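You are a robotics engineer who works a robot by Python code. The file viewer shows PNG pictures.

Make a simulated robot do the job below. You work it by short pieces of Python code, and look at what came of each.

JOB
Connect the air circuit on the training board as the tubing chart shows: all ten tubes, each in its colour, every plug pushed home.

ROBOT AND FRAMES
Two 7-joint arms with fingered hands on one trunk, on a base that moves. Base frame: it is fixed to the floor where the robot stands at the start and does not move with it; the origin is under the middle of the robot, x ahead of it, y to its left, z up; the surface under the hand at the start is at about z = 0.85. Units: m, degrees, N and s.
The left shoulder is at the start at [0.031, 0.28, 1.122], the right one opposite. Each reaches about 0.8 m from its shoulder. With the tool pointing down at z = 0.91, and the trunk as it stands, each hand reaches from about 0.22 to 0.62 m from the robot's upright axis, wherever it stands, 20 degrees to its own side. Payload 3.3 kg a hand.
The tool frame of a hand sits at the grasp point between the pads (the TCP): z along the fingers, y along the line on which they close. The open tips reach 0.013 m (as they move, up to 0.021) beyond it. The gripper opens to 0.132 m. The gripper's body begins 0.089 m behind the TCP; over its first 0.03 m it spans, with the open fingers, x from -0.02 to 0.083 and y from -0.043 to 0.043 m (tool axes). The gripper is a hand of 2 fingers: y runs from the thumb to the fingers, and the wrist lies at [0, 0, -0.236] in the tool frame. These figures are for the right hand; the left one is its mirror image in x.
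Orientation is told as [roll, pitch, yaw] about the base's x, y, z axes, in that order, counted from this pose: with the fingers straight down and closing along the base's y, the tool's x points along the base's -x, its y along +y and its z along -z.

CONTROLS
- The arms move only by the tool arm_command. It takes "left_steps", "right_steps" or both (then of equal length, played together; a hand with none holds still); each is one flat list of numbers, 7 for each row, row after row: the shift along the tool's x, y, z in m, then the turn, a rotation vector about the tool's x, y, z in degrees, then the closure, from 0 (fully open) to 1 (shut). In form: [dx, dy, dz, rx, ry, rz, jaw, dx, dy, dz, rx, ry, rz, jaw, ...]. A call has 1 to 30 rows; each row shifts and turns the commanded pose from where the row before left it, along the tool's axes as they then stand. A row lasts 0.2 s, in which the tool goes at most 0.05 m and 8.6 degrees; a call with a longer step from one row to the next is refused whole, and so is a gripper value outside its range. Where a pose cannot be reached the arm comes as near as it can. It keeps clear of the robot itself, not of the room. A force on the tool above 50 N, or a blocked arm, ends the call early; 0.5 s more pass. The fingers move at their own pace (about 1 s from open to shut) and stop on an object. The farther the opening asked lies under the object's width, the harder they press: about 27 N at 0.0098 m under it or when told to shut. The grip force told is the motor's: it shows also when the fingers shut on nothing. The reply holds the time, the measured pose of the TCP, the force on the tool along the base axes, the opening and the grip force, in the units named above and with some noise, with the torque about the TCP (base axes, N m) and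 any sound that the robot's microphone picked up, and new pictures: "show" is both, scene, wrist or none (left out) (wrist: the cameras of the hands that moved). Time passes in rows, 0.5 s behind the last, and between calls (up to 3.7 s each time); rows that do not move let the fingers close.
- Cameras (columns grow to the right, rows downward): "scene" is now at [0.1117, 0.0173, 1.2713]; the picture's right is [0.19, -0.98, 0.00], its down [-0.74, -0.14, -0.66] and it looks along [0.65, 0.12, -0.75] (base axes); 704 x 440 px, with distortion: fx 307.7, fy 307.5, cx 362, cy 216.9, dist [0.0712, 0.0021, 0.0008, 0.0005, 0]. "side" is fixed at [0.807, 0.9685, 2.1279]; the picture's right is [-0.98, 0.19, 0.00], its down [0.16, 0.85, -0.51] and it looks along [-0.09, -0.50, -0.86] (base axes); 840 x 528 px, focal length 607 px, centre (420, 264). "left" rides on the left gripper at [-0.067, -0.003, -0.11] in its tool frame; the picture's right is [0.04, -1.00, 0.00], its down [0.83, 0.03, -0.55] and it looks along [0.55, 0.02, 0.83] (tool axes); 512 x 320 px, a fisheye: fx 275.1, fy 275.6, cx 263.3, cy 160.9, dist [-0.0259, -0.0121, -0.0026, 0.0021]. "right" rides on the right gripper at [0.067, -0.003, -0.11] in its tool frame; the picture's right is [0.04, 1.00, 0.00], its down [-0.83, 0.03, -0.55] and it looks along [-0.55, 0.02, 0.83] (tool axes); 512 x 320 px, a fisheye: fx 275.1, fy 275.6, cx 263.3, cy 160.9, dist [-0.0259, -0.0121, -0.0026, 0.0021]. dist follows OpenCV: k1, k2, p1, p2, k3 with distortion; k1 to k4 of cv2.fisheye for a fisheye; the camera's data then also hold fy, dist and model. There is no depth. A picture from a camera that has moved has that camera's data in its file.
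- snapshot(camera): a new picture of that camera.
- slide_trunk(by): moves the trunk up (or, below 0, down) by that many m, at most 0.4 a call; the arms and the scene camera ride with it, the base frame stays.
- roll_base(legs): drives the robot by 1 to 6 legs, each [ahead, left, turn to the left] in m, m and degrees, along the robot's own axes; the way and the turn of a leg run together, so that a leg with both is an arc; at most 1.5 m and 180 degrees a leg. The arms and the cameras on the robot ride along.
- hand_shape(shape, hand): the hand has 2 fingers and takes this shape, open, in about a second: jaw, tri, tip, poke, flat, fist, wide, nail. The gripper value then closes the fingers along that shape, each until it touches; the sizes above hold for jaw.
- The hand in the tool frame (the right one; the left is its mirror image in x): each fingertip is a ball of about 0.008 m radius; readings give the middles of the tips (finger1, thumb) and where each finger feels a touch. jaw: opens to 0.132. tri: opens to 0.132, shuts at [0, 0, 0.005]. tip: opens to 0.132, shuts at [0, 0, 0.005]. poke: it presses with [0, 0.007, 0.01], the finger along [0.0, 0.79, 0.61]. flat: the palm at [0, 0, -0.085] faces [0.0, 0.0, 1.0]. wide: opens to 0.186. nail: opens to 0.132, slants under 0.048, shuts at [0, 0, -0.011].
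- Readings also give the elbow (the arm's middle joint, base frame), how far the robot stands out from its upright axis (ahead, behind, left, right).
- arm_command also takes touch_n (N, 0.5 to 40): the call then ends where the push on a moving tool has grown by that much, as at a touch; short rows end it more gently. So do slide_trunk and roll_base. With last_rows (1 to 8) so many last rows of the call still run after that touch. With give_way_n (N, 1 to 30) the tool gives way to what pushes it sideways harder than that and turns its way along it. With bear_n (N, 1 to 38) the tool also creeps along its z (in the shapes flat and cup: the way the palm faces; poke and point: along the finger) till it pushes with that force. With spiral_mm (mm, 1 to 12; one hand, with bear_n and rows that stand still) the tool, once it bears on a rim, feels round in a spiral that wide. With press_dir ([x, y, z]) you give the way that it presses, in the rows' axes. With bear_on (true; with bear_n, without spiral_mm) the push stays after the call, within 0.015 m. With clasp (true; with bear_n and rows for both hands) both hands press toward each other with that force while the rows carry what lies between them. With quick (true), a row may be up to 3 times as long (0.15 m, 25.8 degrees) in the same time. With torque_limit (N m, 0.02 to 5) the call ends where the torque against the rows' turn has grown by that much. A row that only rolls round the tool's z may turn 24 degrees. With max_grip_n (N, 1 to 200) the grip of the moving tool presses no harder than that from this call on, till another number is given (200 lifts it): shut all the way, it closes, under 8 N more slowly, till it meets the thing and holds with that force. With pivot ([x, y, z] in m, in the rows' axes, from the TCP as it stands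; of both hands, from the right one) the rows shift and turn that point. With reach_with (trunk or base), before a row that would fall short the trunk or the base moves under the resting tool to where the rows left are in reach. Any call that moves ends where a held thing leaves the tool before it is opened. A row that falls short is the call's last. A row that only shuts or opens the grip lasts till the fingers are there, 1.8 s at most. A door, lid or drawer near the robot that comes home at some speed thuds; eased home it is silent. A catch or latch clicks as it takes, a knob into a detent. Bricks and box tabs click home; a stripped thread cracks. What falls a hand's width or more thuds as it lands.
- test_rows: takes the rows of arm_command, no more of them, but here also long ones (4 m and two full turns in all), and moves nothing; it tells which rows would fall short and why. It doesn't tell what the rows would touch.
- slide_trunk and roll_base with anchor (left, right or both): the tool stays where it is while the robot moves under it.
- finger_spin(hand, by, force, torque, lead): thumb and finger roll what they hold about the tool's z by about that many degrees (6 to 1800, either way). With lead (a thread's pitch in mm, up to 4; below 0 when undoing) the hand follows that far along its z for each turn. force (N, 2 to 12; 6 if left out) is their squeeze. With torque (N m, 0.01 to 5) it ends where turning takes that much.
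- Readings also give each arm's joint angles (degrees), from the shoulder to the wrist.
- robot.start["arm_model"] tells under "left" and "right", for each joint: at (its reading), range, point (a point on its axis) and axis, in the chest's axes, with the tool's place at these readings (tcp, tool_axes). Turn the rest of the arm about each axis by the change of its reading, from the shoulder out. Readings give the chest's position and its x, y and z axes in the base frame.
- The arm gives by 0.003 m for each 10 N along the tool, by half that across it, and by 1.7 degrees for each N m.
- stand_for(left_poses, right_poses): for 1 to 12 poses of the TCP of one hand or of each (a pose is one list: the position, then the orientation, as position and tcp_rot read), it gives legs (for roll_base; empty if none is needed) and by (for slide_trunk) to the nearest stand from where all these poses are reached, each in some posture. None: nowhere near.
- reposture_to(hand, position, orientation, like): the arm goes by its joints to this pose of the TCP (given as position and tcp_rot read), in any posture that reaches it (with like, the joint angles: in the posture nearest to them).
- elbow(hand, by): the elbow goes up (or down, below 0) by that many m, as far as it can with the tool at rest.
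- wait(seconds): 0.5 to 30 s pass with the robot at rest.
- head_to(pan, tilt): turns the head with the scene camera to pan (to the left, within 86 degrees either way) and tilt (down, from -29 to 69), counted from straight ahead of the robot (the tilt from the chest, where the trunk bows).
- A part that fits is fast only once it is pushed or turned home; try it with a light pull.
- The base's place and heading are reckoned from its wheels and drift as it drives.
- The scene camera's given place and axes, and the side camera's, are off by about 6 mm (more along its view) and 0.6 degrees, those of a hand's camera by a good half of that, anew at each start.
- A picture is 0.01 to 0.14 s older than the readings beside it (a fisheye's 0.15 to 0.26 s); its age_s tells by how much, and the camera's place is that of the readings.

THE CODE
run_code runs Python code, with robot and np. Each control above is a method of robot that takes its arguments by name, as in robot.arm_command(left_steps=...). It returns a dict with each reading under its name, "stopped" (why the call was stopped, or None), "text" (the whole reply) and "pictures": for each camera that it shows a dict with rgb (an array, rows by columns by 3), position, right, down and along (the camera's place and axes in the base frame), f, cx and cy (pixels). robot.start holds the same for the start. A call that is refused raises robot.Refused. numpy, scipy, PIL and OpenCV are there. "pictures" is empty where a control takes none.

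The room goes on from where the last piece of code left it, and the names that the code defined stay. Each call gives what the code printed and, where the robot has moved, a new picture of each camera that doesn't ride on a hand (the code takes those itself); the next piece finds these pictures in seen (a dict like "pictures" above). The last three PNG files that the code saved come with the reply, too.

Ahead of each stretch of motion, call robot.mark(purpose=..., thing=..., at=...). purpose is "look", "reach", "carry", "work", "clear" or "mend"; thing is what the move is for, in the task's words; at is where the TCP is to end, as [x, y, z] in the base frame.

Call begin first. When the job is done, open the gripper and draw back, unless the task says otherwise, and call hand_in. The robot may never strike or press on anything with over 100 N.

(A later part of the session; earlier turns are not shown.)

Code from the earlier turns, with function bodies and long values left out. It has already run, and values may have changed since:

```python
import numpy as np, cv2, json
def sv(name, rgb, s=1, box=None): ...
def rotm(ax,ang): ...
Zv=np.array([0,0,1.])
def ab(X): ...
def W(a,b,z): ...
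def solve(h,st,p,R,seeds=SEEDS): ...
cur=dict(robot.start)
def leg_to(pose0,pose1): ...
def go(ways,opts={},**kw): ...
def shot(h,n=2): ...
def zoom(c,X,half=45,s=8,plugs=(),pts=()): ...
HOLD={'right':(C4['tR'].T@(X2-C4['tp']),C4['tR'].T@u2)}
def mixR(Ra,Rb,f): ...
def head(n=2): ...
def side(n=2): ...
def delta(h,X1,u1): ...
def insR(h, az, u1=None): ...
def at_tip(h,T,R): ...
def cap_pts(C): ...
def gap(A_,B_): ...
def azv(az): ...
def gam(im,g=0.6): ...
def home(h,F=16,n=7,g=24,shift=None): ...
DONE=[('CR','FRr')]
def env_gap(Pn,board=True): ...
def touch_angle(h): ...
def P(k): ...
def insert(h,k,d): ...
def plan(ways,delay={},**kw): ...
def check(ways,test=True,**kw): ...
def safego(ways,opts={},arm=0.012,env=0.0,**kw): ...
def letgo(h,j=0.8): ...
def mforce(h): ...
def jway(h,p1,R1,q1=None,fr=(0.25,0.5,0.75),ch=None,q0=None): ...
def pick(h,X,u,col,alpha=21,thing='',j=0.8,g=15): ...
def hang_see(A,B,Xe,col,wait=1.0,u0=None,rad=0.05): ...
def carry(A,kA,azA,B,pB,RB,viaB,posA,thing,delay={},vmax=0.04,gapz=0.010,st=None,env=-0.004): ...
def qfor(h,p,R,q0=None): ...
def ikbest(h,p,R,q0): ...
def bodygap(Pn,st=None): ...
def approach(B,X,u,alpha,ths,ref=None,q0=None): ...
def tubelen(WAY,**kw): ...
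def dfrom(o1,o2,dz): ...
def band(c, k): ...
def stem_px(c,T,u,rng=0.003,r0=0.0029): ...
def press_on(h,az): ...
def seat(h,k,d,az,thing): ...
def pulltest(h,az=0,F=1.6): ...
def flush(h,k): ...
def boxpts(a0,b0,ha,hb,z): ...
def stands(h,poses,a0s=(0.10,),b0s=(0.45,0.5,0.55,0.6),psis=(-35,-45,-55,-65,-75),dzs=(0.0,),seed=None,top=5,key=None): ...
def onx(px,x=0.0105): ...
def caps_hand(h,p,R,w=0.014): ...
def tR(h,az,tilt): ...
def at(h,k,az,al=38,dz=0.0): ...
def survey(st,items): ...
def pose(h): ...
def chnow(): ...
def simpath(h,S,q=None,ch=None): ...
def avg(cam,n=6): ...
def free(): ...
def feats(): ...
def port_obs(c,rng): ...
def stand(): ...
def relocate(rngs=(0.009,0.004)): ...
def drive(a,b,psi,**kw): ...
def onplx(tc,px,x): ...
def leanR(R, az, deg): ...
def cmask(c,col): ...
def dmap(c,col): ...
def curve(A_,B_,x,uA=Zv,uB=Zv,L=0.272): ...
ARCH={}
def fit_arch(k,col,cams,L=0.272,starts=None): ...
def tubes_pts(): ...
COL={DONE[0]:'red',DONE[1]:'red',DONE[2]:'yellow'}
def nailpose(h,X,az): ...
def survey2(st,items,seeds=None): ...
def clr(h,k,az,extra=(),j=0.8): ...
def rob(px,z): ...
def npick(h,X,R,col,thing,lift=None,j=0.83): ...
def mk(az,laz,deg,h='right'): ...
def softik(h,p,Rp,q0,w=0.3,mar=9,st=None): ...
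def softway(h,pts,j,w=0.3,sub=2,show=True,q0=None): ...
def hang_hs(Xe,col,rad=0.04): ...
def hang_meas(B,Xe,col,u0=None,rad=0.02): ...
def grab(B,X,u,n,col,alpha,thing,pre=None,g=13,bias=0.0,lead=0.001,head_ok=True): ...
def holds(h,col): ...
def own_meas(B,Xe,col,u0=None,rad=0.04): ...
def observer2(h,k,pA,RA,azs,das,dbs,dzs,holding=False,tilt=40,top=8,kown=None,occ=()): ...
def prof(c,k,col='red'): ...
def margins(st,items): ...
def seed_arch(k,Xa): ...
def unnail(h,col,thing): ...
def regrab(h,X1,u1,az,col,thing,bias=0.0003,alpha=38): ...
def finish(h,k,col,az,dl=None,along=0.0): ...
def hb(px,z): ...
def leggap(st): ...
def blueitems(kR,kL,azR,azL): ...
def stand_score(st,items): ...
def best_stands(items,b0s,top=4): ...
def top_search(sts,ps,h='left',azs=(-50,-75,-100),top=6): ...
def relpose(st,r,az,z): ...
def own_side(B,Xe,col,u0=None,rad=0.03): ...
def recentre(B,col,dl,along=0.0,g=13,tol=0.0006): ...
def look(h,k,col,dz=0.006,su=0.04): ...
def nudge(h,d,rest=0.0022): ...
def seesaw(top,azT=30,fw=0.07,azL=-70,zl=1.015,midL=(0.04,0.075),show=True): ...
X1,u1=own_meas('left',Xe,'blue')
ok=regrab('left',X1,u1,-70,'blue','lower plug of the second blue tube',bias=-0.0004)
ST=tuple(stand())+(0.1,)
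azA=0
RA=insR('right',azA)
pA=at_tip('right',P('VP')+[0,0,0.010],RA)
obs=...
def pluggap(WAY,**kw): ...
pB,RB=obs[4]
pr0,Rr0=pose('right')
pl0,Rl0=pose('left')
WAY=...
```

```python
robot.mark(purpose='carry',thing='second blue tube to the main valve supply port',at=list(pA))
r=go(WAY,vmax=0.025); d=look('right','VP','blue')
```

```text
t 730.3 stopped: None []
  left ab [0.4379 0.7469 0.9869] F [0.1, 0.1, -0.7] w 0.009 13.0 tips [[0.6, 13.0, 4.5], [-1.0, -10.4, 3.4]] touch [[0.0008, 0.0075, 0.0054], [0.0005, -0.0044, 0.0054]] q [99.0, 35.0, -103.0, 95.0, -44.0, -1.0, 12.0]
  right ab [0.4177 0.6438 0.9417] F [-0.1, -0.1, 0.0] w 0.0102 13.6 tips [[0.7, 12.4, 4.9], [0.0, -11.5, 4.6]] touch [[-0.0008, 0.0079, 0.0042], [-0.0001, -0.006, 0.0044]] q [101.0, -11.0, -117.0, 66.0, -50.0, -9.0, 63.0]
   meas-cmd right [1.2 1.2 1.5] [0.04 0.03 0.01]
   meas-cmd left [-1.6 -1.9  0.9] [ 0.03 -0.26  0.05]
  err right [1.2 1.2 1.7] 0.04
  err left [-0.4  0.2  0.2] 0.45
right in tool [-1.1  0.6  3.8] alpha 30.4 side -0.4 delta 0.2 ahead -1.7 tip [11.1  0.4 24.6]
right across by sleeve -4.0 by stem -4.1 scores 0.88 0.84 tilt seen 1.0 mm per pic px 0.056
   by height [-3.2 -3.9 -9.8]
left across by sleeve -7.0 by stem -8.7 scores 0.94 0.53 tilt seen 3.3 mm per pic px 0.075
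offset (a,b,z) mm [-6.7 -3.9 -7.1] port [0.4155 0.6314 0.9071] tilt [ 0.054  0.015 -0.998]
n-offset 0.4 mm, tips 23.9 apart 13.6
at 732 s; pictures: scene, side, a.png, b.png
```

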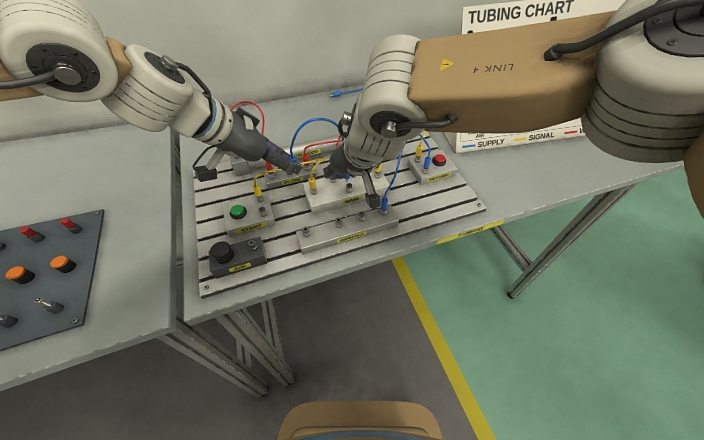

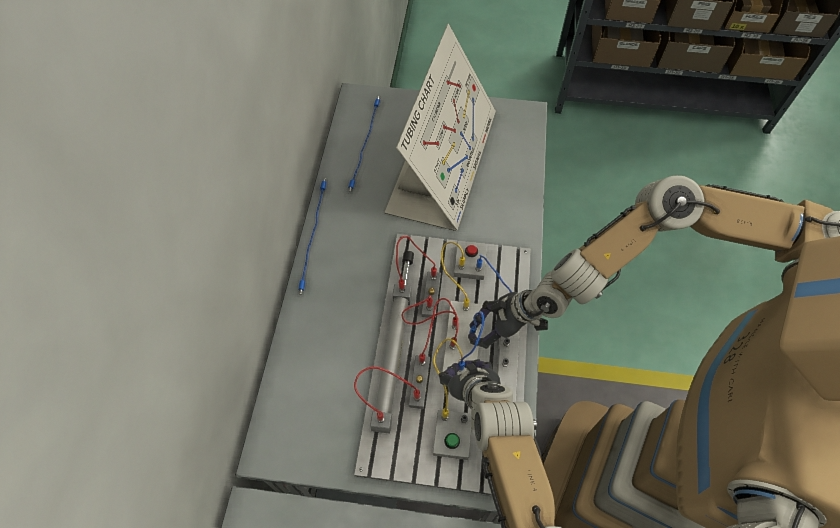

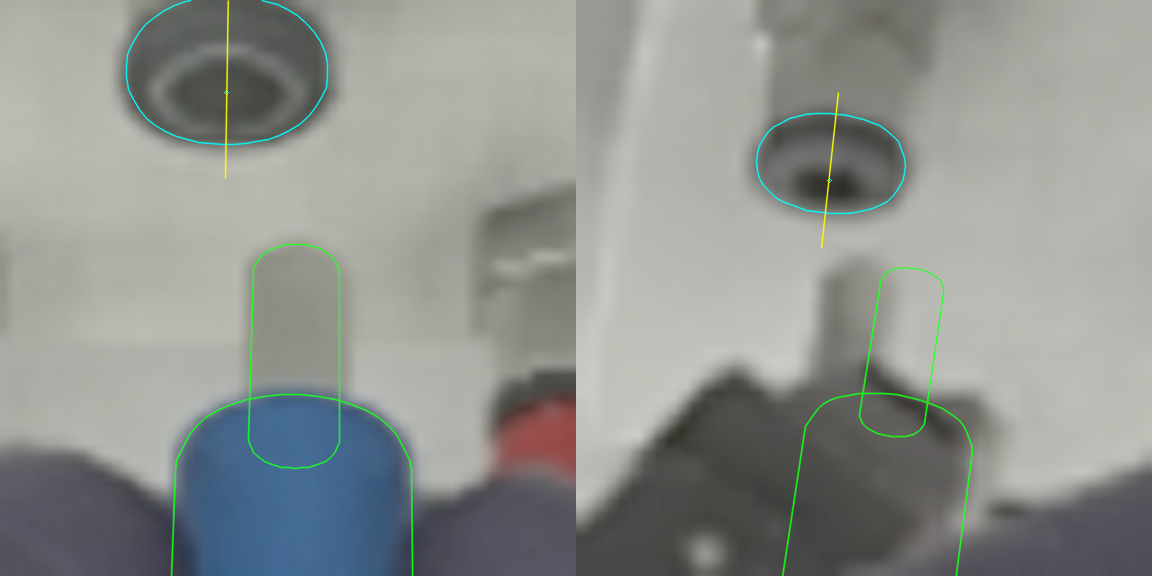

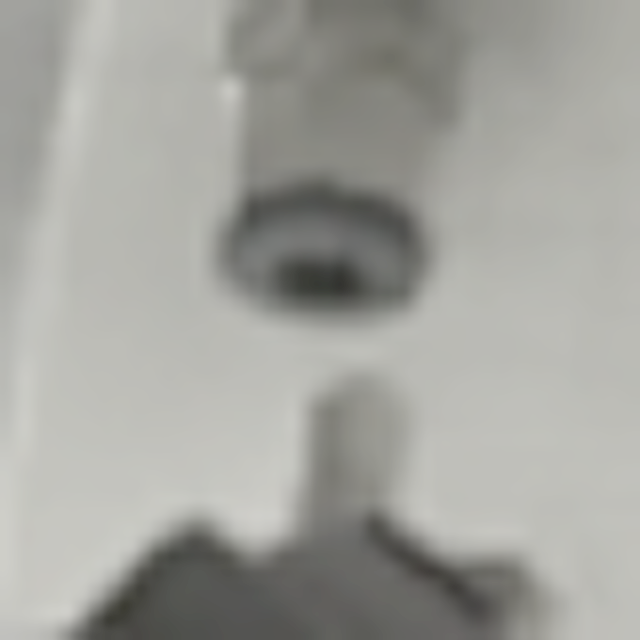

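```python
nudge('right',dfrom(-3.9,-3.0,-9.8),rest=0.003); d=look('right','VP','blue')
```

```text
right in tool [-1.   0.5  3.8] alpha 30.5 side -0.2 delta 0.2 ahead -1.7 tip [11.2  0.4 24.6]
right across by sleeve -0.5 by stem -0.6 scores 0.86 0.87 tilt seen 1.1 mm per pic px 0.056
   by height [-1.9 -0.5 -2.3]
left across by sleeve -6.1 by stem -6.4 scores 0.94 0.67 tilt seen 13.1 mm per pic px 0.077
offset (a,b,z) mm [-6.2 -0.6  0.7] port [0.4133 0.631  0.9075] tilt [ 0.049  0.019 -0.999]
n-offset -0.3 mm, tips 23.9 apart 13.3
at 733 s; pictures: scene, side, a.png, b.png
```

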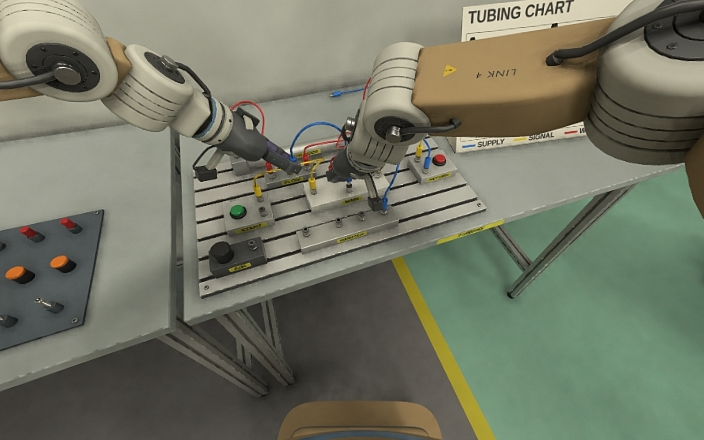

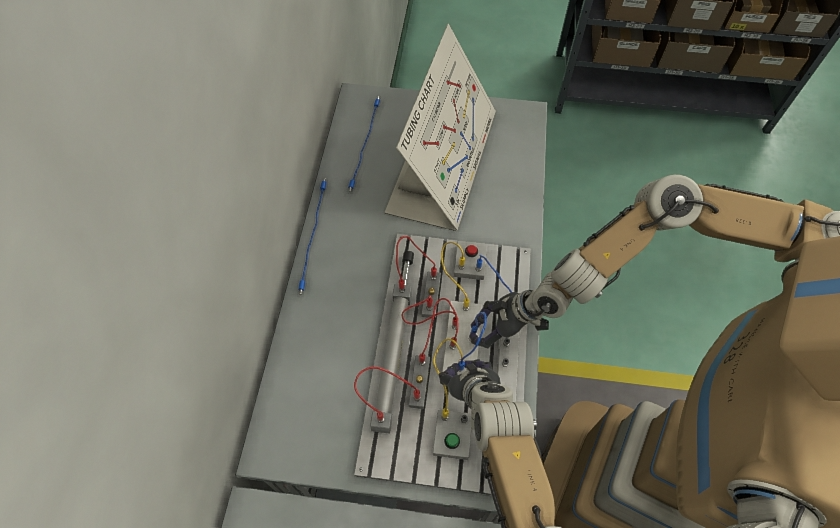

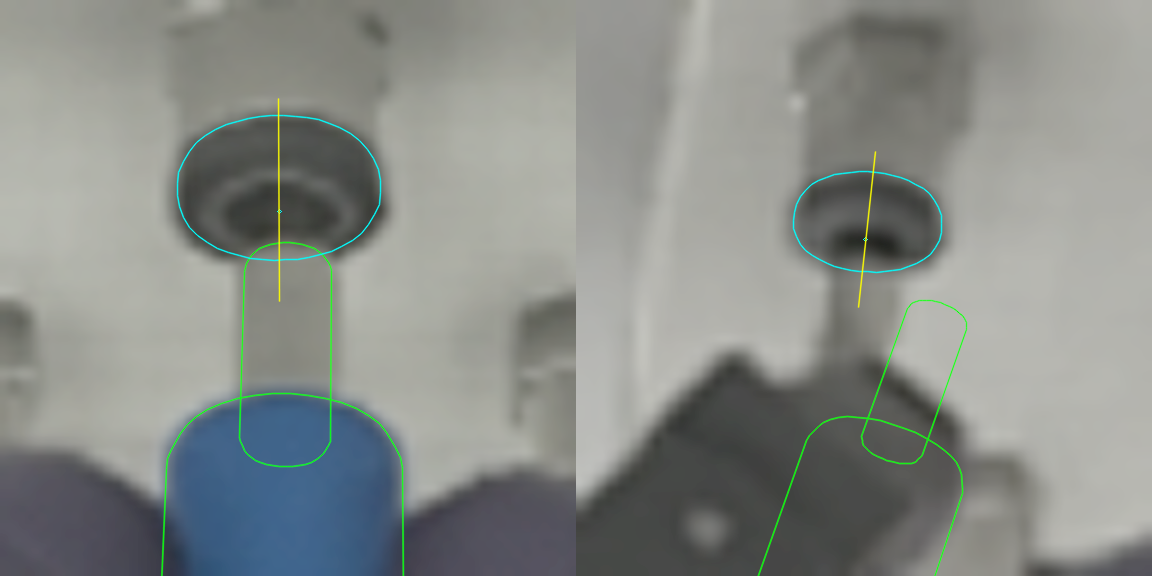

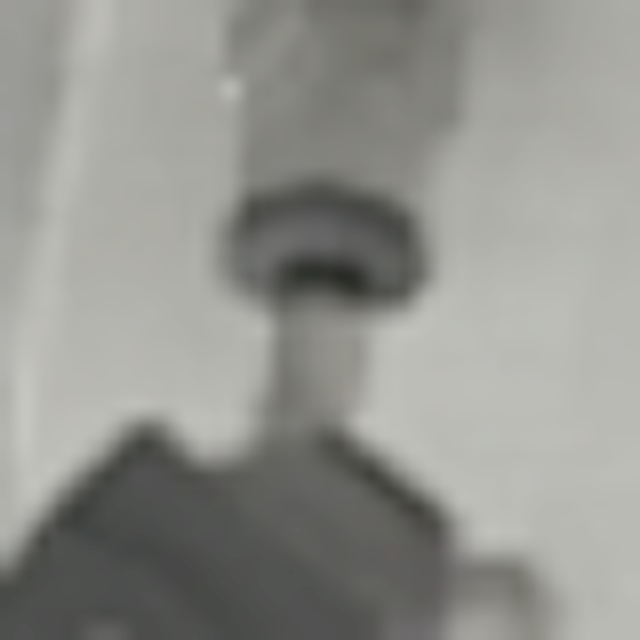

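```python
ok=seat('right','VP',dfrom(-0.5,-0.3,-3.3),azA,'second blue tube into the main valve supply port')
print(ok, touch_angle('right'), cur['right_finger_force'])
c=shot('right',6); prof(c,'VP','blue'); sv('a.png',gam(zoom(c,P('VP')+[0,0,0.002],24,12),0.55))
```

```text
t 735.3 stopped: stopped in row 8 (right hand): the force on the tool changed by as much as was asked; the commanded pose now lies on the row's line, as far along as the tool got []
  right ab [0.4155 0.6415 0.9255] F [0.5, -0.4, -2.9] w 0.0103 12.6 tips [[0.7, 12.4, 4.9], [0.0, -11.5, 4.6]] touch [[0.0002, 0.0069, 0.004], [0.0008, -0.0064, 0.0043]] q [100.0, -10.0, -117.0, 67.0, -49.0, -10.0, 62.0]
depth 4.5
t 737.3 stopped: None []
  right ab [0.4175 0.6399 0.9211] F [2.0, -3.1, 15.9] w 0.0108 26.0 tips [[0.7, 12.1, 3.9], [-0.1, -9.9, 3.9]] touch [[0.0003, 0.0056, 0.0036], [0.0009, -0.0054, 0.0036]] q [98.0, -10.0, -118.0, 67.0, -48.0, -12.0, 62.0]
sank 5.3
t 738.7 stopped: None ['heard: snap']
  right ab [0.4169 0.6405 0.9175] F [-0.2, 0.7, 14.3] w 0.011 25.8 tips [[0.7, 12.1, 3.9], [-0.1, -9.9, 3.9]] touch [[-0.0002, 0.0085, 0.0047], [-0.0003, -0.0039, 0.0027]] q [98.0, -10.0, -118.0, 66.0, -48.0, -11.0, 61.0]
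sank 4.6
snap True
pull from 0.6 end [3.0, -0.2, -1.4] stopped stopped in row 5 ( rose 2.5
HOLDS
True n-offset 0.8 mm, tips 23.6 apart 25.9
right VP band mm 2.2 el -29 dist 0.131
at 741 s; pictures: scene, side, a.png
```

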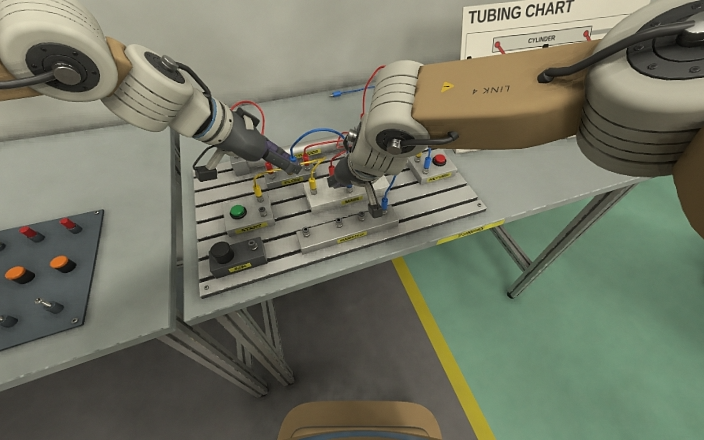

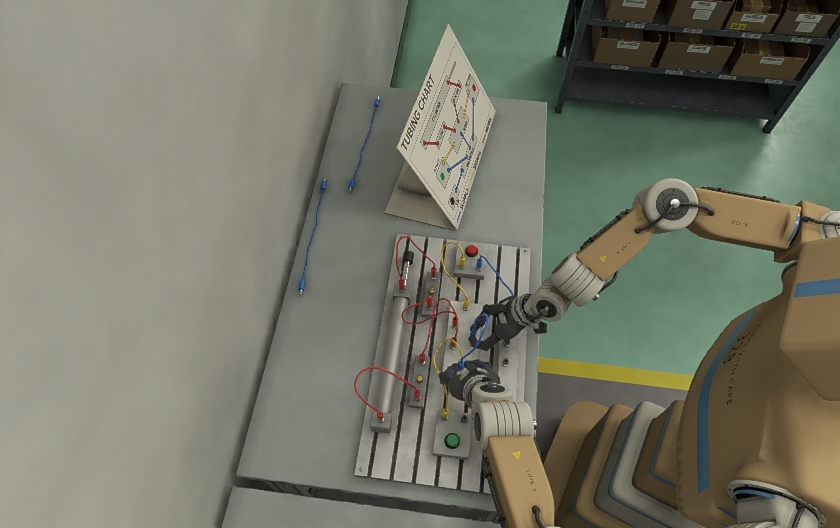

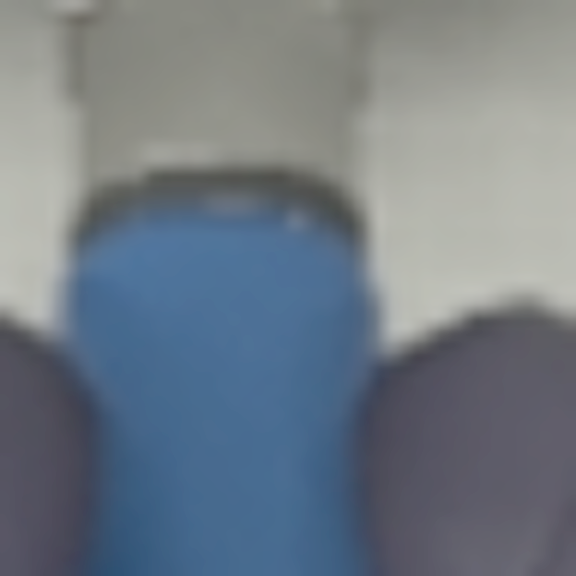

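```python
im,C=holds('left','blue'); print(delta('left',*HOLD['left']))
azB=-72; RL=insR('left',azB); pL=at_tip('left',P('M3')+[0,0,0.010],RL); print(env_gap(cap_pts(caps_hand('left',pL-[0,0,.022],RL,0.022))))
obs=observer2('right','M3',pL,RL,[5,15,25],[-0.10,-0.085,-0.07],[-0.04,-0.025,-0.01],[0.02,0.035])
pO,RO=obs[0]
```

```text
left in tool [-0.8  0.3  5.7] alpha 39.1 side -0.4 delta -0.3 ahead 0.8 tip [-16.    0.1  24.4]
n-offset 1.1 mm, tips 23.9 apart 13.2
(np.float64(0.2), np.float64(-1.9))
{'chart': 0.32860580221555236, 'table': 0.05265602002671583, 'wall': 0.49383682392218264, 'parts': 0.009420350914356926, 'tubes': 0.029073269904727972}
0 (25, -0.07, -0.025, 0.02) [0.025, 0.044, 0.037] {'clear': 0.005, 'dist': 0.208, 'az': 24.0, 'el': -19.0, 'off': 6.0} sep 96 m 26
1 (25, -0.07, -0.04, 0.02) [0.032, 0.045, 0.035] {'clear': 0.008, 'dist': 0.214, 'az': 28.0, 'el': -19.0, 'off': 6.0} sep 100 m 26
2 (25, -0.07, -0.04, 0.035) [0.026, 0.043, 0.035] {'clear': 0.008, 'dist': 0.219, 'az': 28.0, 'el': -22.0, 'off': 8.0} sep 100 m 25
3 (5, -0.085, -0.01, 0.02) [0.027, 0.067, 0.04] {'clear': 0.011, 'dist': 0.219, 'az': 7.0, 'el': -18.0, 'off': 5.0} sep 79 m 18
4 (15, -0.085, -0.025, 0.02) [0.033, 0.062, 0.039] {'clear': 0.011, 'dist': 0.221, 'az': 16.0, 'el': -18.0, 'off': 5.0} sep 88 m 21
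5 (25, -0.085, -0.04, 0.02) [0.043, 0.06, 0.036] {'clear': 0.01, 'dist': 0.227, 'az': 26.0, 'el': -18.0, 'off': 5.0} sep 98 m 22
6 (25, -0.085, -0.04, 0.035) [0.036, 0.058, 0.036] {'clear': 0.01, 'dist': 0.231, 'az': 26.0, 'el': -21.0, 'off': 7.0} sep 98 m 21
7 (15, -0.1, -0.025, 0.02) [0.044, 0.077, 0.039] {'clear': 0.009, 'dist': 0.235, 'az': 15.0, 'el': -17.0, 'off': 5.0} sep 87 m 17
at 741 s; pictures: none, as the robot has not moved
```

```python
pO,RO=obs[4]
robot.mark(purpose='clear',thing='second blue tube, main valve end',at=list(pO))
letgo('right',0.8)
p0,R0=pose('right'); pl0,Rl0=pose('left')
WAY={'right':[(p0-R0[:,2]*0.03+[0,0,0.005],R0,0.8),(W(.34,.635,.975),R0,0.8),(W(.27,.62,.965),mixR(R0,RO,.6),0.8),(pO,RO,0.8)],
     'left':[(W(.385,.70,.995),mixR(Rl0,RL,.6),1.0),(pL+W(0,.005,0.02),RL,1.0),(pL,RL,1.0)]}
res=check(WAY,delay={'left':6},vmax=0.025)
```

```text
left q [ 84.  20. -92.  97. -48. -21.  16.] ikerr 0.0 {'chart': (0.334, 14), 'table': (0.075, 14), 'wall': (0.404, 0), 'parts': (0.026, 14), 'tubes': (0.031, 14)}
right q [  93.   20. -103.  123.  -59.  -41.   58.] ikerr 0.0 {'chart': (0.278, 0), 'table': (0.062, 0), 'wall': (0.458, 0), 'parts': (0.012, 0), 'tubes': (0.007, 3)}
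arm-arm 0.034 at 14 of 15 end 0.034
   ['every row is in reach']
at 743 s; pictures: scene, side
```

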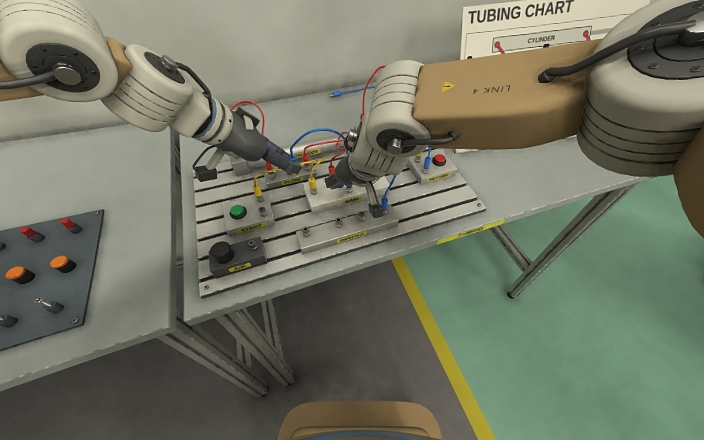

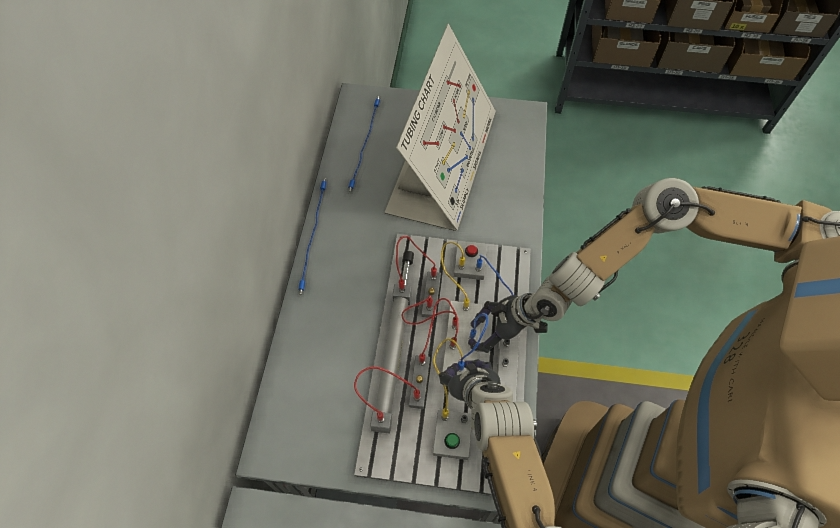

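```python
WAY['right']=[(p0-R0[:,2]*0.03+W(0,.003,0.005),R0,0.8),(W(.34,.648,.98),R0,0.8),(W(.27,.632,.968),mixR(R0,RO,.6),0.8),(pO,RO,0.8)]
robot.mark(purpose='carry',thing='second blue tube to manifold port 3',at=list(pL))
r=safego(WAY,delay={'left':6},vmax=0.025)
if r: d=look('left','M3','blue')
```

```text
left q [ 84.  20. -92.  97. -48. -21.  16.] ikerr 0.0 {'chart': (0.334, 14), 'table': (0.075, 14), 'wall': (0.404, 0), 'parts': (0.026, 14), 'tubes': (0.031, 14)}
right q [  93.   20. -103.  123.  -58.  -41.   58.] ikerr 0.0 {'chart': (0.278, 0), 'table': (0.062, 0), 'wall': (0.459, 0), 'parts': (0.012, 0), 'tubes': (0.011, 2)}
arm-arm 0.034 at 14 of 15 end 0.034
   ['every row is in reach']
t 746.6 stopped: None []
  left ab [0.3432 0.6472 0.9387] F [0.0, 0.1, -0.3] w 0.0085 12.5 tips [[0.6, 13.0, 4.5], [-0.6, -10.9, 4.9]] touch [[0.0013, 0.0078, 0.0048], [0.0014, -0.0047, 0.0058]] q [92.0, 19.0, -103.0, 99.0, -41.0, -18.0, 22.0]
  right ab [0.2569 0.6173 0.9421] F [-0.4, -0.8, 0.1] w 0.0266 0.2 tips [[-0.3, 21.0, 4.5], [-0.3, -21.9, 5.1]] touch None q [103.0, 16.0, -115.0, 125.0, -49.0, -39.0, 64.0]
   meas-cmd right [ 0.4 -1.9  0.7] [-0.02  0.29 -0.04]
   meas-cmd left [-3.  -0.7  1.4] [ 0.13 -0.26 -0.04]
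  err right [-0.8 -0.9 -0.2] 0.28
  err left [-1.7  1.2  1.2] 0.14
left in tool [0.1 0.5 7. ] alpha 38.5 side 0.3 delta 1.2 ahead 1.3 tip [-14.9   0.6  25.9]
left across by sleeve 0.2 by stem 0.1 scores 0.76 0.73 tilt seen -0.7 mm per pic px 0.060
   by height [ 1.  -2.6 -9.2]
right across by sleeve -0.7 by stem -1.1 scores 0.85 0.99 tilt seen -1.1 mm per pic px 0.065
offset (a,b,z) mm [ 0.4 -1.  -8.1] port [0.3417 0.6316 0.9018] tilt [-0.009 -0.013 -1.   ]
n-offset 1.4 mm, tips 23.9 apart 12.5
at 747 s; pictures: scene, side, a.png, b.png
```

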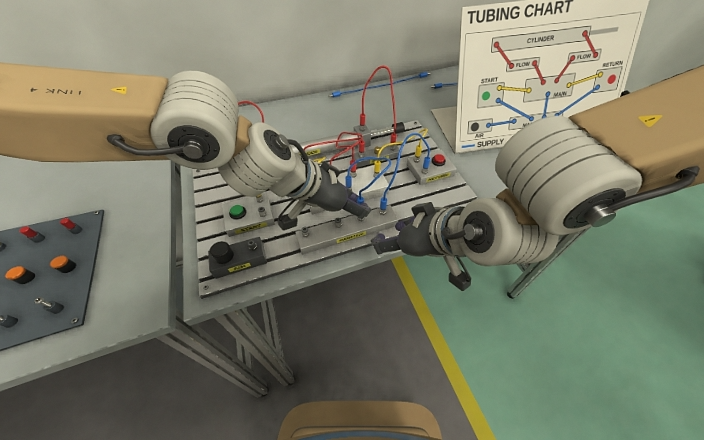

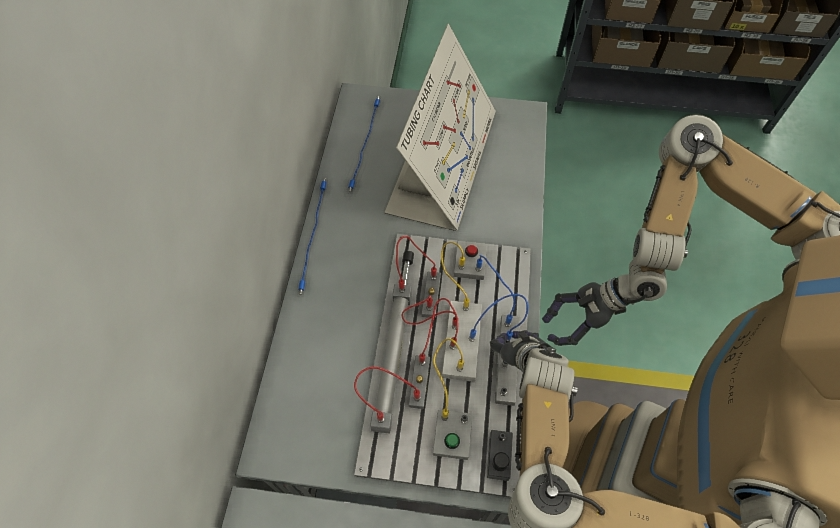

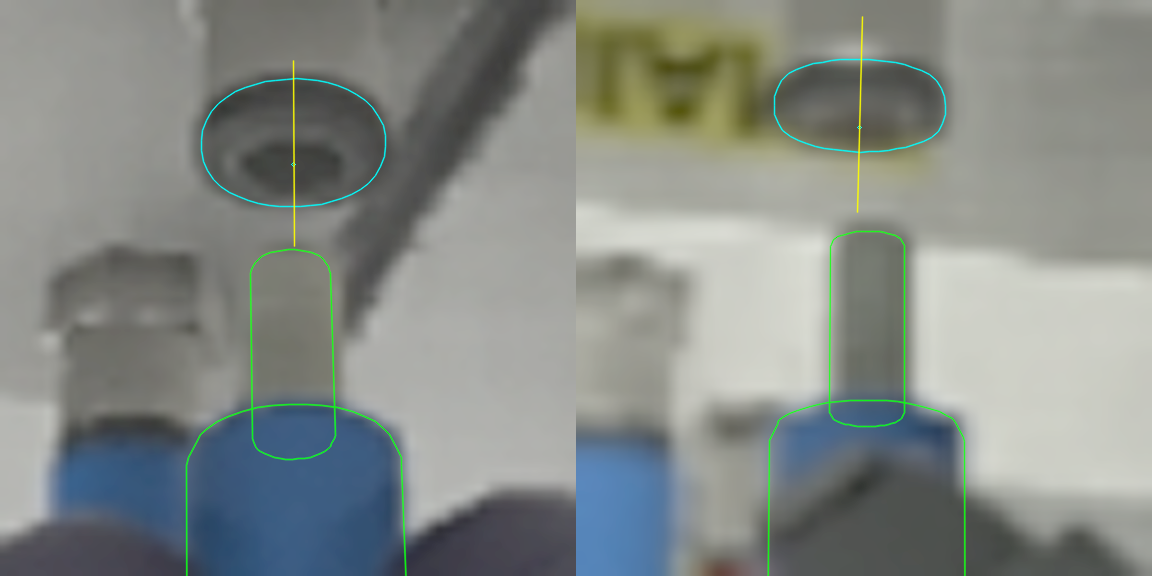

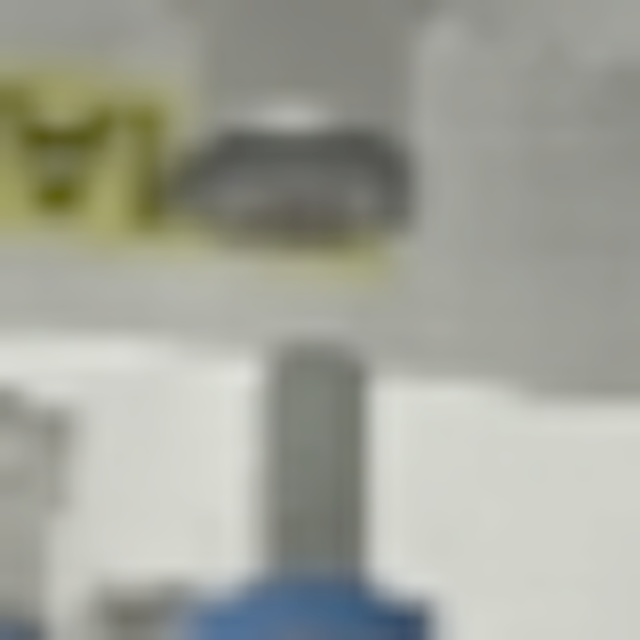

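```python
d=dfrom(0.1,-0.9,-8.0)
robot.mark(purpose='work',thing='second blue tube into manifold port 3',at=list(pose('left')[0]+d+[0,0,-0.013]))
dep=insert('left','M3',d)
im,C=holds('left','blue'); print(delta('left',*HOLD['left']))
sv('a.png',np.hstack([im,gam(zoom(shot('right',4),P('M3')+[0,0,0.008],24,10),0.55)]))
```

```text
t 748.9 stopped: stopped in row 9 (left hand): the force on the tool changed by as much as was asked; the commanded pose now lies on the row's line, as far along as the tool got []
  left ab [0.3428 0.6457 0.9253] F [-0.2, 0.9, -3.2] w 0.0085 12.5 tips [[0.6, 13.0, 4.5], [-0.6, -10.9, 4.9]] touch [[0.0007, 0.0071, 0.0058], [0.0017, -0.0047, 0.0054]] q [90.0, 19.0, -104.0, 98.0, -40.0, -19.0, 21.0]
depth 5.8
left in tool [-0.3  0.4  6.6] alpha 39.2 side -0.1 delta 0.7 ahead 1.3 tip [-15.5   0.3  25.3]
n-offset 1.5 mm, tips 23.9 apart 12.5
(np.float64(1.0), np.float64(-1.7))
at 749 s; pictures: scene, side, a.png
```

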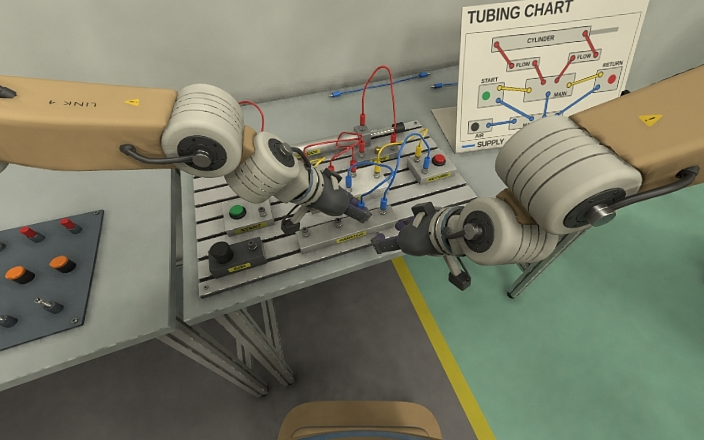

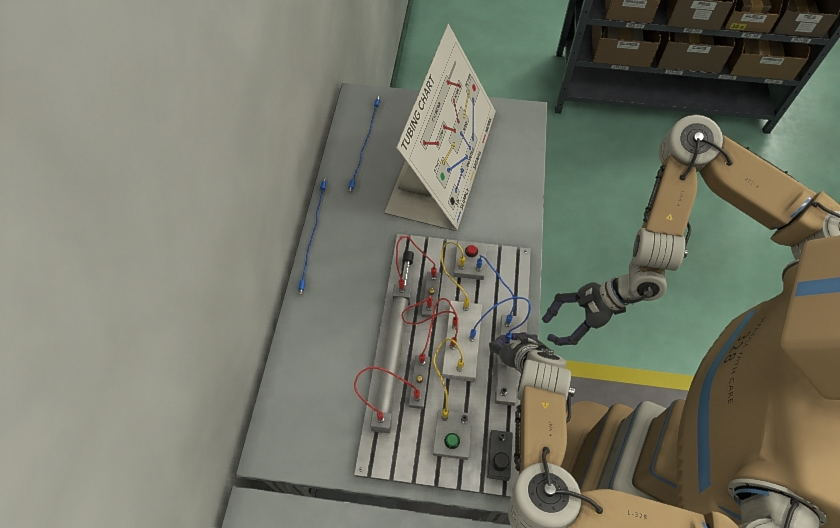

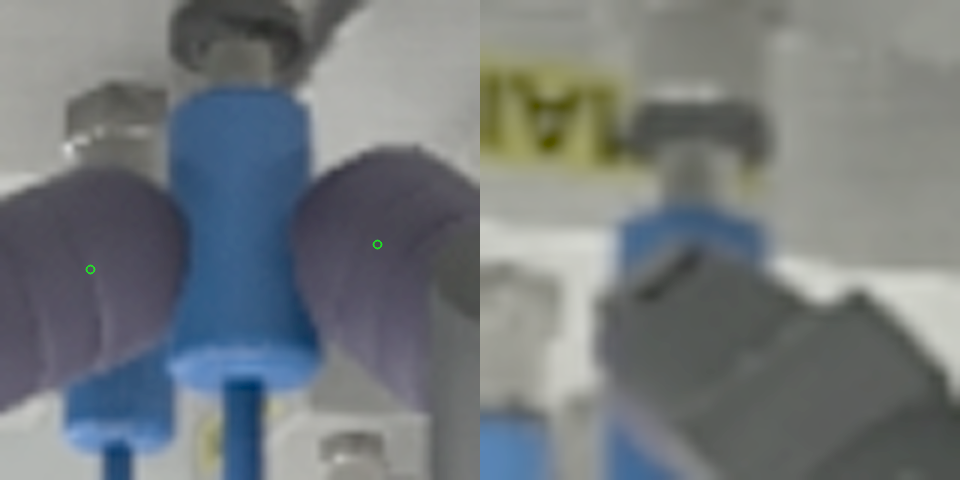

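```python
ok=home('left',17,8,26,0.0002*azv(azB))
if not ok: ok=press_on('left',azB)
print('snap',ok,touch_angle('left'),cur['left_finger_force'])
if ok: ok=pulltest('left',azB)
c=shot('left',6); prof(c,'M3','blue'); sv('a.png',gam(zoom(c,P('M3')+[0,0,0.002],24,12),0.55))
```

```text
t 750.8 stopped: None ['heard: snap']
  left ab [0.3426 0.6448 0.9166] F [0.0, 2.8, 13.5] w 0.0092 26.6 tips [[-0.2, 11.1, 4.1], [-0.2, -9.6, 4.2]] touch [[0.0016, 0.0089, 0.0062], [0.001, -0.0051, 0.0052]] q [88.0, 19.0, -104.0, 97.0, -38.0, -20.0, 19.0]
sank 8.8
snap True n-offset 2.1 mm, tips 20.7 apart 26.6
pull from 1.8 end [0.2, 0.3, -2.7] stopped stopped in row 8 ( rose 0.3
HOLDS
left M3 band mm 2.7 el -27 dist 0.143
at 754 s; pictures: scene, side, a.png
```

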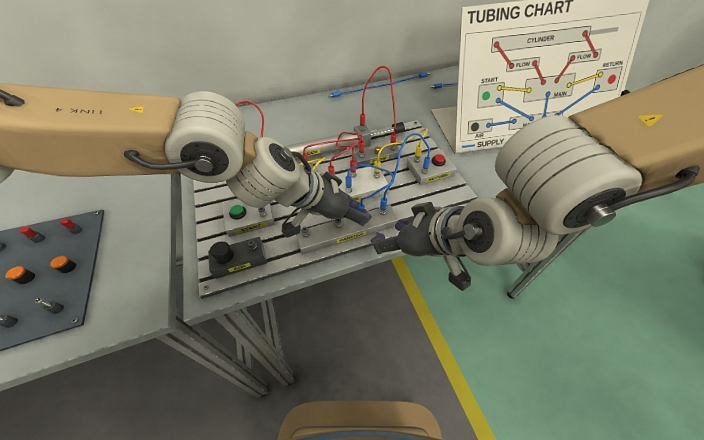

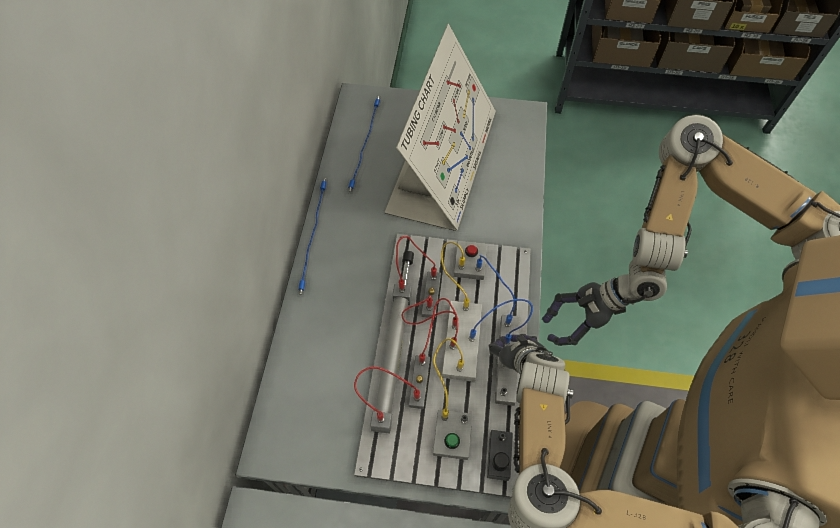

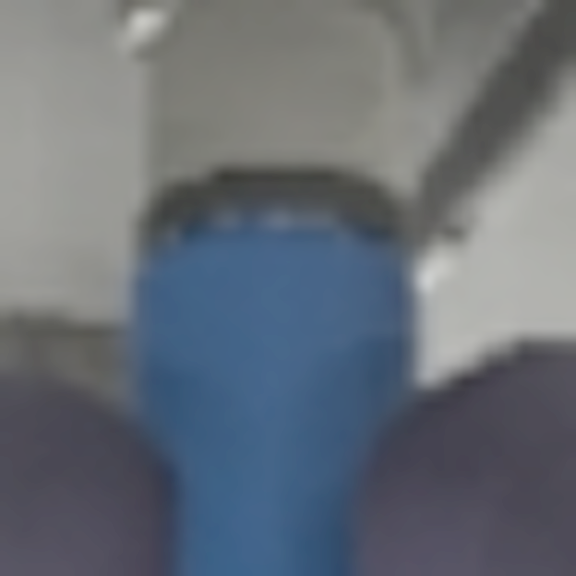

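```python
robot.mark(purpose='clear',thing='second blue tube, manifold end',at=list(pose('left')[0]))
letgo('left',0.8)
k=('VP','M3'); DONE.append(k); COL[k]='blue'; seed_arch(k,W(.36,.575,1.005)); H=head(2); S_=side(2)
fit_arch(k,'blue',[H,S_]); sv('b.png',np.hstack([zoom(H,ARCH[k][20],60,5,[],list(ARCH[k])),zoom(S_,ARCH[k][20],60,5,[],list(ARCH[k]))])); print(ab(ARCH[k][::5]).round(3))
X4=W(.768,.228,0)
for st in [(.11,.25,-50,.1),(.11,.25,-55,.1),(.11,.3,-55,.1),(.11,.3,-60,.1),(.11,.2,-45,.1),(.11,.2,-50,.1),(.09,.25,-58,.1)]:
    survey2(st,[('B4','left',nailpose('left',X4,-92))])
```

```text
len 0.223
('VP', 'M3') cost 18.4 top [0.31  0.592 1.001] mid [0.33  0.577 0.993]
[[0.419 0.634 0.929]
 [0.408 0.623 0.959]
 [0.388 0.603 0.976]
 [0.361 0.585 0.986]
 [0.33  0.577 0.993]
 [0.308 0.597 1.001]
 [0.314 0.623 0.983]
 [0.332 0.629 0.956]
 [0.343 0.633 0.925]]
stand (0.11, 0.25, -50, 0.1)
   B4 d 0.48 m 12 [92, 48, -111, 59, -72, 10, -30] arm {'chart': 0.04, 'tubes': 0.15} hand {'chart': 0.11, 'tubes': 0.248, 'wall': 0.058}
stand (0.11, 0.25, -55, 0.1)
   B4 d 0.461 m 12 [92, 60, -108, 68, -72, 7, -27] arm {'chart': 0.05, 'tubes': 0.15} hand {'chart': 0.11, 'tubes': 0.248, 'wall': 0.058}
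stand (0.11, 0.3, -55, 0.1)
   B4 d 0.48 m 12 [92, 49, -110, 58, -72, 10, -26] arm {'chart': 0.05, 'tubes': 0.14} hand {'chart': 0.11, 'tubes': 0.248, 'wall': 0.058}
stand (0.11, 0.3, -60, 0.1)
   B4 d 0.462 m 12 [92, 60, -108, 68, -72, 7, -23] arm {'chart': 0.06, 'tubes': 0.14} hand {'chart': 0.11, 'tubes': 0.248, 'wall': 0.058}
stand (0.11, 0.2, -45, 0.1)
   B4 d 0.482 m 12 [92, 47, -111, 57, -72, 11, -35] arm {'chart': 0.04, 'tubes': 0.16} hand {'chart': 0.11, 'tubes': 0.248, 'wall': 0.058}
stand (0.11, 0.2, -50, 0.1)
   B4 d 0.463 m 12 [92, 58, -109, 67, -72, 7, -32] arm {'chart': 0.05, 'tubes': 0.15} hand {'chart': 0.11, 'tubes': 0.248, 'wall': 0.058}
stand (0.09, 0.25, -58, 0.1)
   B4 d 0.469 m 11 [91, 63, -107, 64, -73, 7, -31] arm {'chart': 0.05, 'tubes': 0.15} hand {'chart': 0.11, 'tubes': 0.248, 'wall': 0.058}
at 755 s; pictures: scene, side, b.png
```

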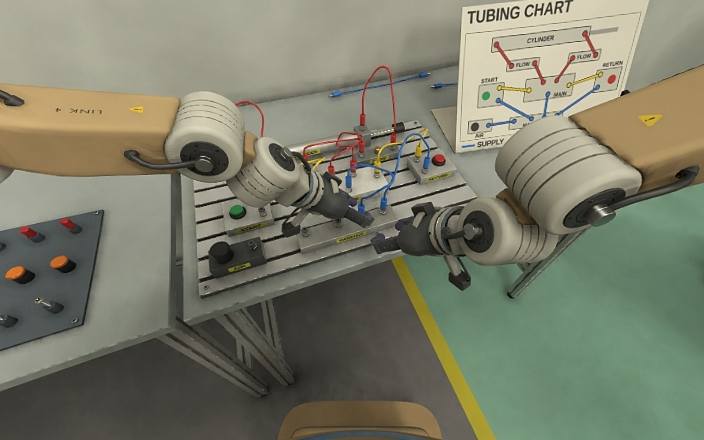

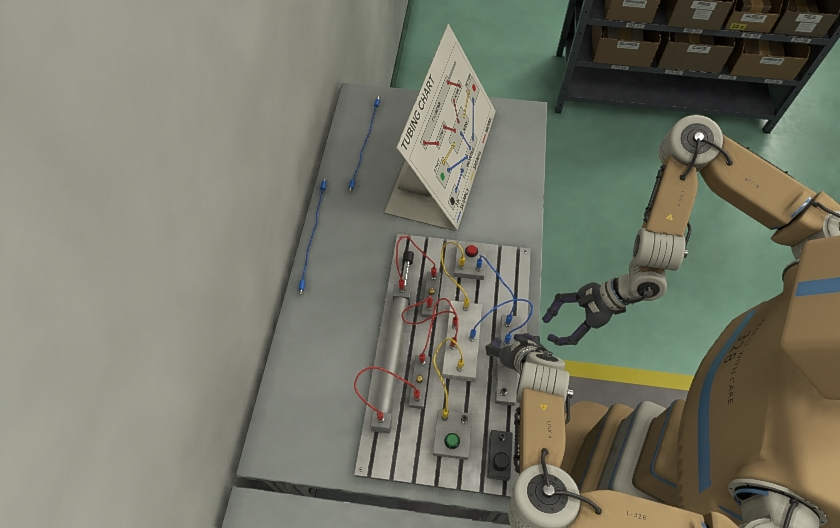

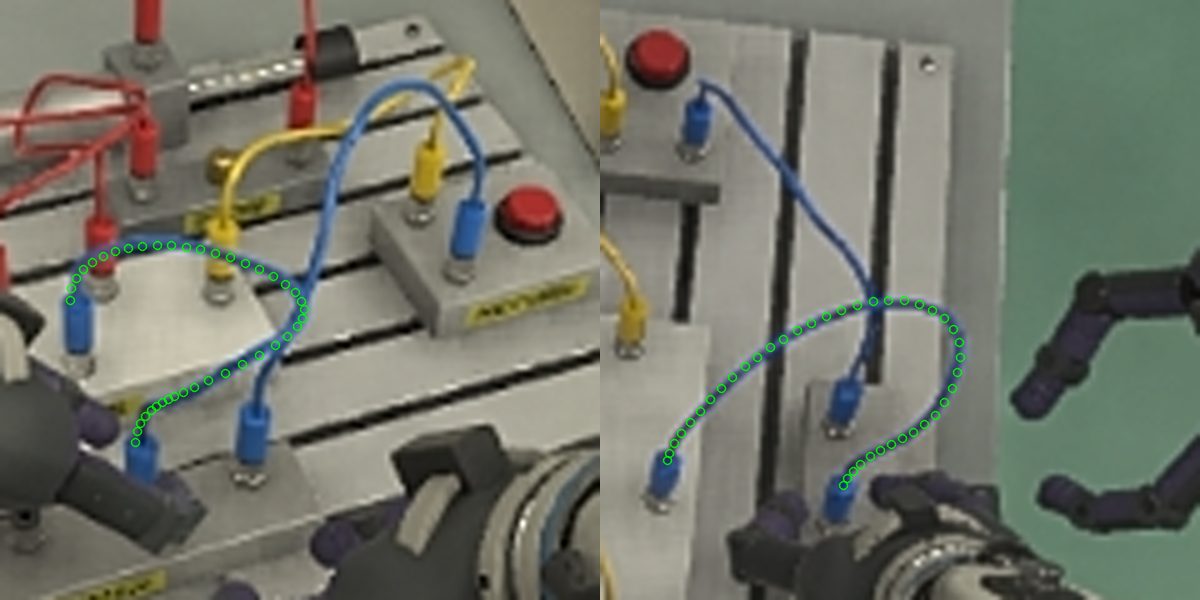

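```python
def ridegap(st1,poses,n=12):
    st0=stand(); leg=leg_to(st0,st1); out={}
    amax=-1
    for f in np.linspace(0,1,n):
        dth=np.radians(leg[2])*f; s,c=(np.sin(dth)/dth,(1-np.cos(dth))/dth) if abs(dth)>1e-6 else (1,0)
        d=np.array([[s,-c],[c,s]])@np.array(leg[:2])*f; t0=np.radians(st0[2]); o=np.array(st0[:2])+np.array([[np.cos(t0),-np.sin(t0)],[np.sin(t0),np.cos(t0)]])@d; amax=max(amax,o[0])
        Rz=rotm(Zv,dth)
        for h,(p,R,w) in poses.items():
            g=env_gap(cap_pts(caps_hand(h,W(o[0],o[1],0)+Rz@(p-W(st0[0],st0[1],0)),Rz@R,w)))
            for k_,v in g.items(): out[h,k_]=min(out.get((h,k_),9),round(v,3))
        out['leg']=min(out.get('leg',9),leggap((o[0],o[1],st0[2]+np.degrees(dth))))
    print('amax %.3f'%amax,out)
st=stand(); pl,Rl=pose('left'); pr,Rr=pose('right')
pLr=relpose(st,.52,51,1.19); RLr=tR('left',st[2]-36,20)
pRr=relpose(st,.39,-3,1.085); RRr=tR('right',st[2]+35,35)
wl=softway('left',[(pl-Rl[:,2]*0.035+[0,0,0.005],Rl,9),(pl-Rl[:,2]*0.07+[0,0,0.04],Rl,9),((pl+pLr)/2+[0,0,.04],mixR(Rl,RLr,.5)),(pLr,RLr)],0.8)
WAY={'left':wl,'right':[(pr+W(-0.012,0,0.05),mixR(Rr,RRr,.4),0.8),(pRr+W(-.012,0,-.04),RRr,0.75),(pRr,RRr,0.65)]}
res=check(WAY,vmax=0.04); ridegap((.10,.26,-57),{'left':(pLr,wl[-1][1],0.075),'right':(pRr,RRr,0.035)})
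```

```text
[0.335 0.658 0.95 ] z [ 0.19 -0.6  -0.78] x [ 0.25 -0.73  0.63] [93, 24, -102, 104, -43, -19, 23]
[0.328 0.679 1.012] z [ 0.19 -0.6  -0.78] x [ 0.25 -0.73  0.63] [101, 28, -98, 112, -50, -14, 31]
[0.343 0.847 1.094] z [ 0.25 -0.47 -0.85] x [ 0.36 -0.77  0.53] [120, 53, -94, 128, -68, 7, 37]
[0.344 1.056 1.19 ] z [ 0.51 -0.66 -0.55] x [ 0.43 -0.35  0.83] [128, 106, -75, 130, -76, 27, 17]
left q [117. 107. -67. 131. -71.  28.  17.] ikerr 0.0 {'chart': (0.339, 0), 'table': (0.064, 0), 'wall': (0.497, 0), 'parts': (0.018, 0), 'tubes': (0.007, 0)}
right q [125.  12. -99. 121. -63.  -7.  77.] ikerr 0.0 {'chart': (0.335, 0), 'table': (0.082, 0), 'wall': (0.61, 15), 'parts': (0.067, 0), 'tubes': (0.042, 6)}
arm-arm 0.026 at 0 of 16 end 0.353
   ['every row is in reach']
amax 0.100 {('left', 'chart'): 0.072, ('left', 'table'): 0.32, ('left', 'wall'): 0.169, ('left', 'parts'): 0.255, ('left', 'tubes'): 0.133, ('right', 'chart'): 0.192, ('right', 'table'): 0.221, ('right', 'wall'): 0.534, ('right', 'parts'): 0.18, ('right', 'tubes'): 0.076, 'leg': 0.085}
at 755 s; pictures: scene, side
```

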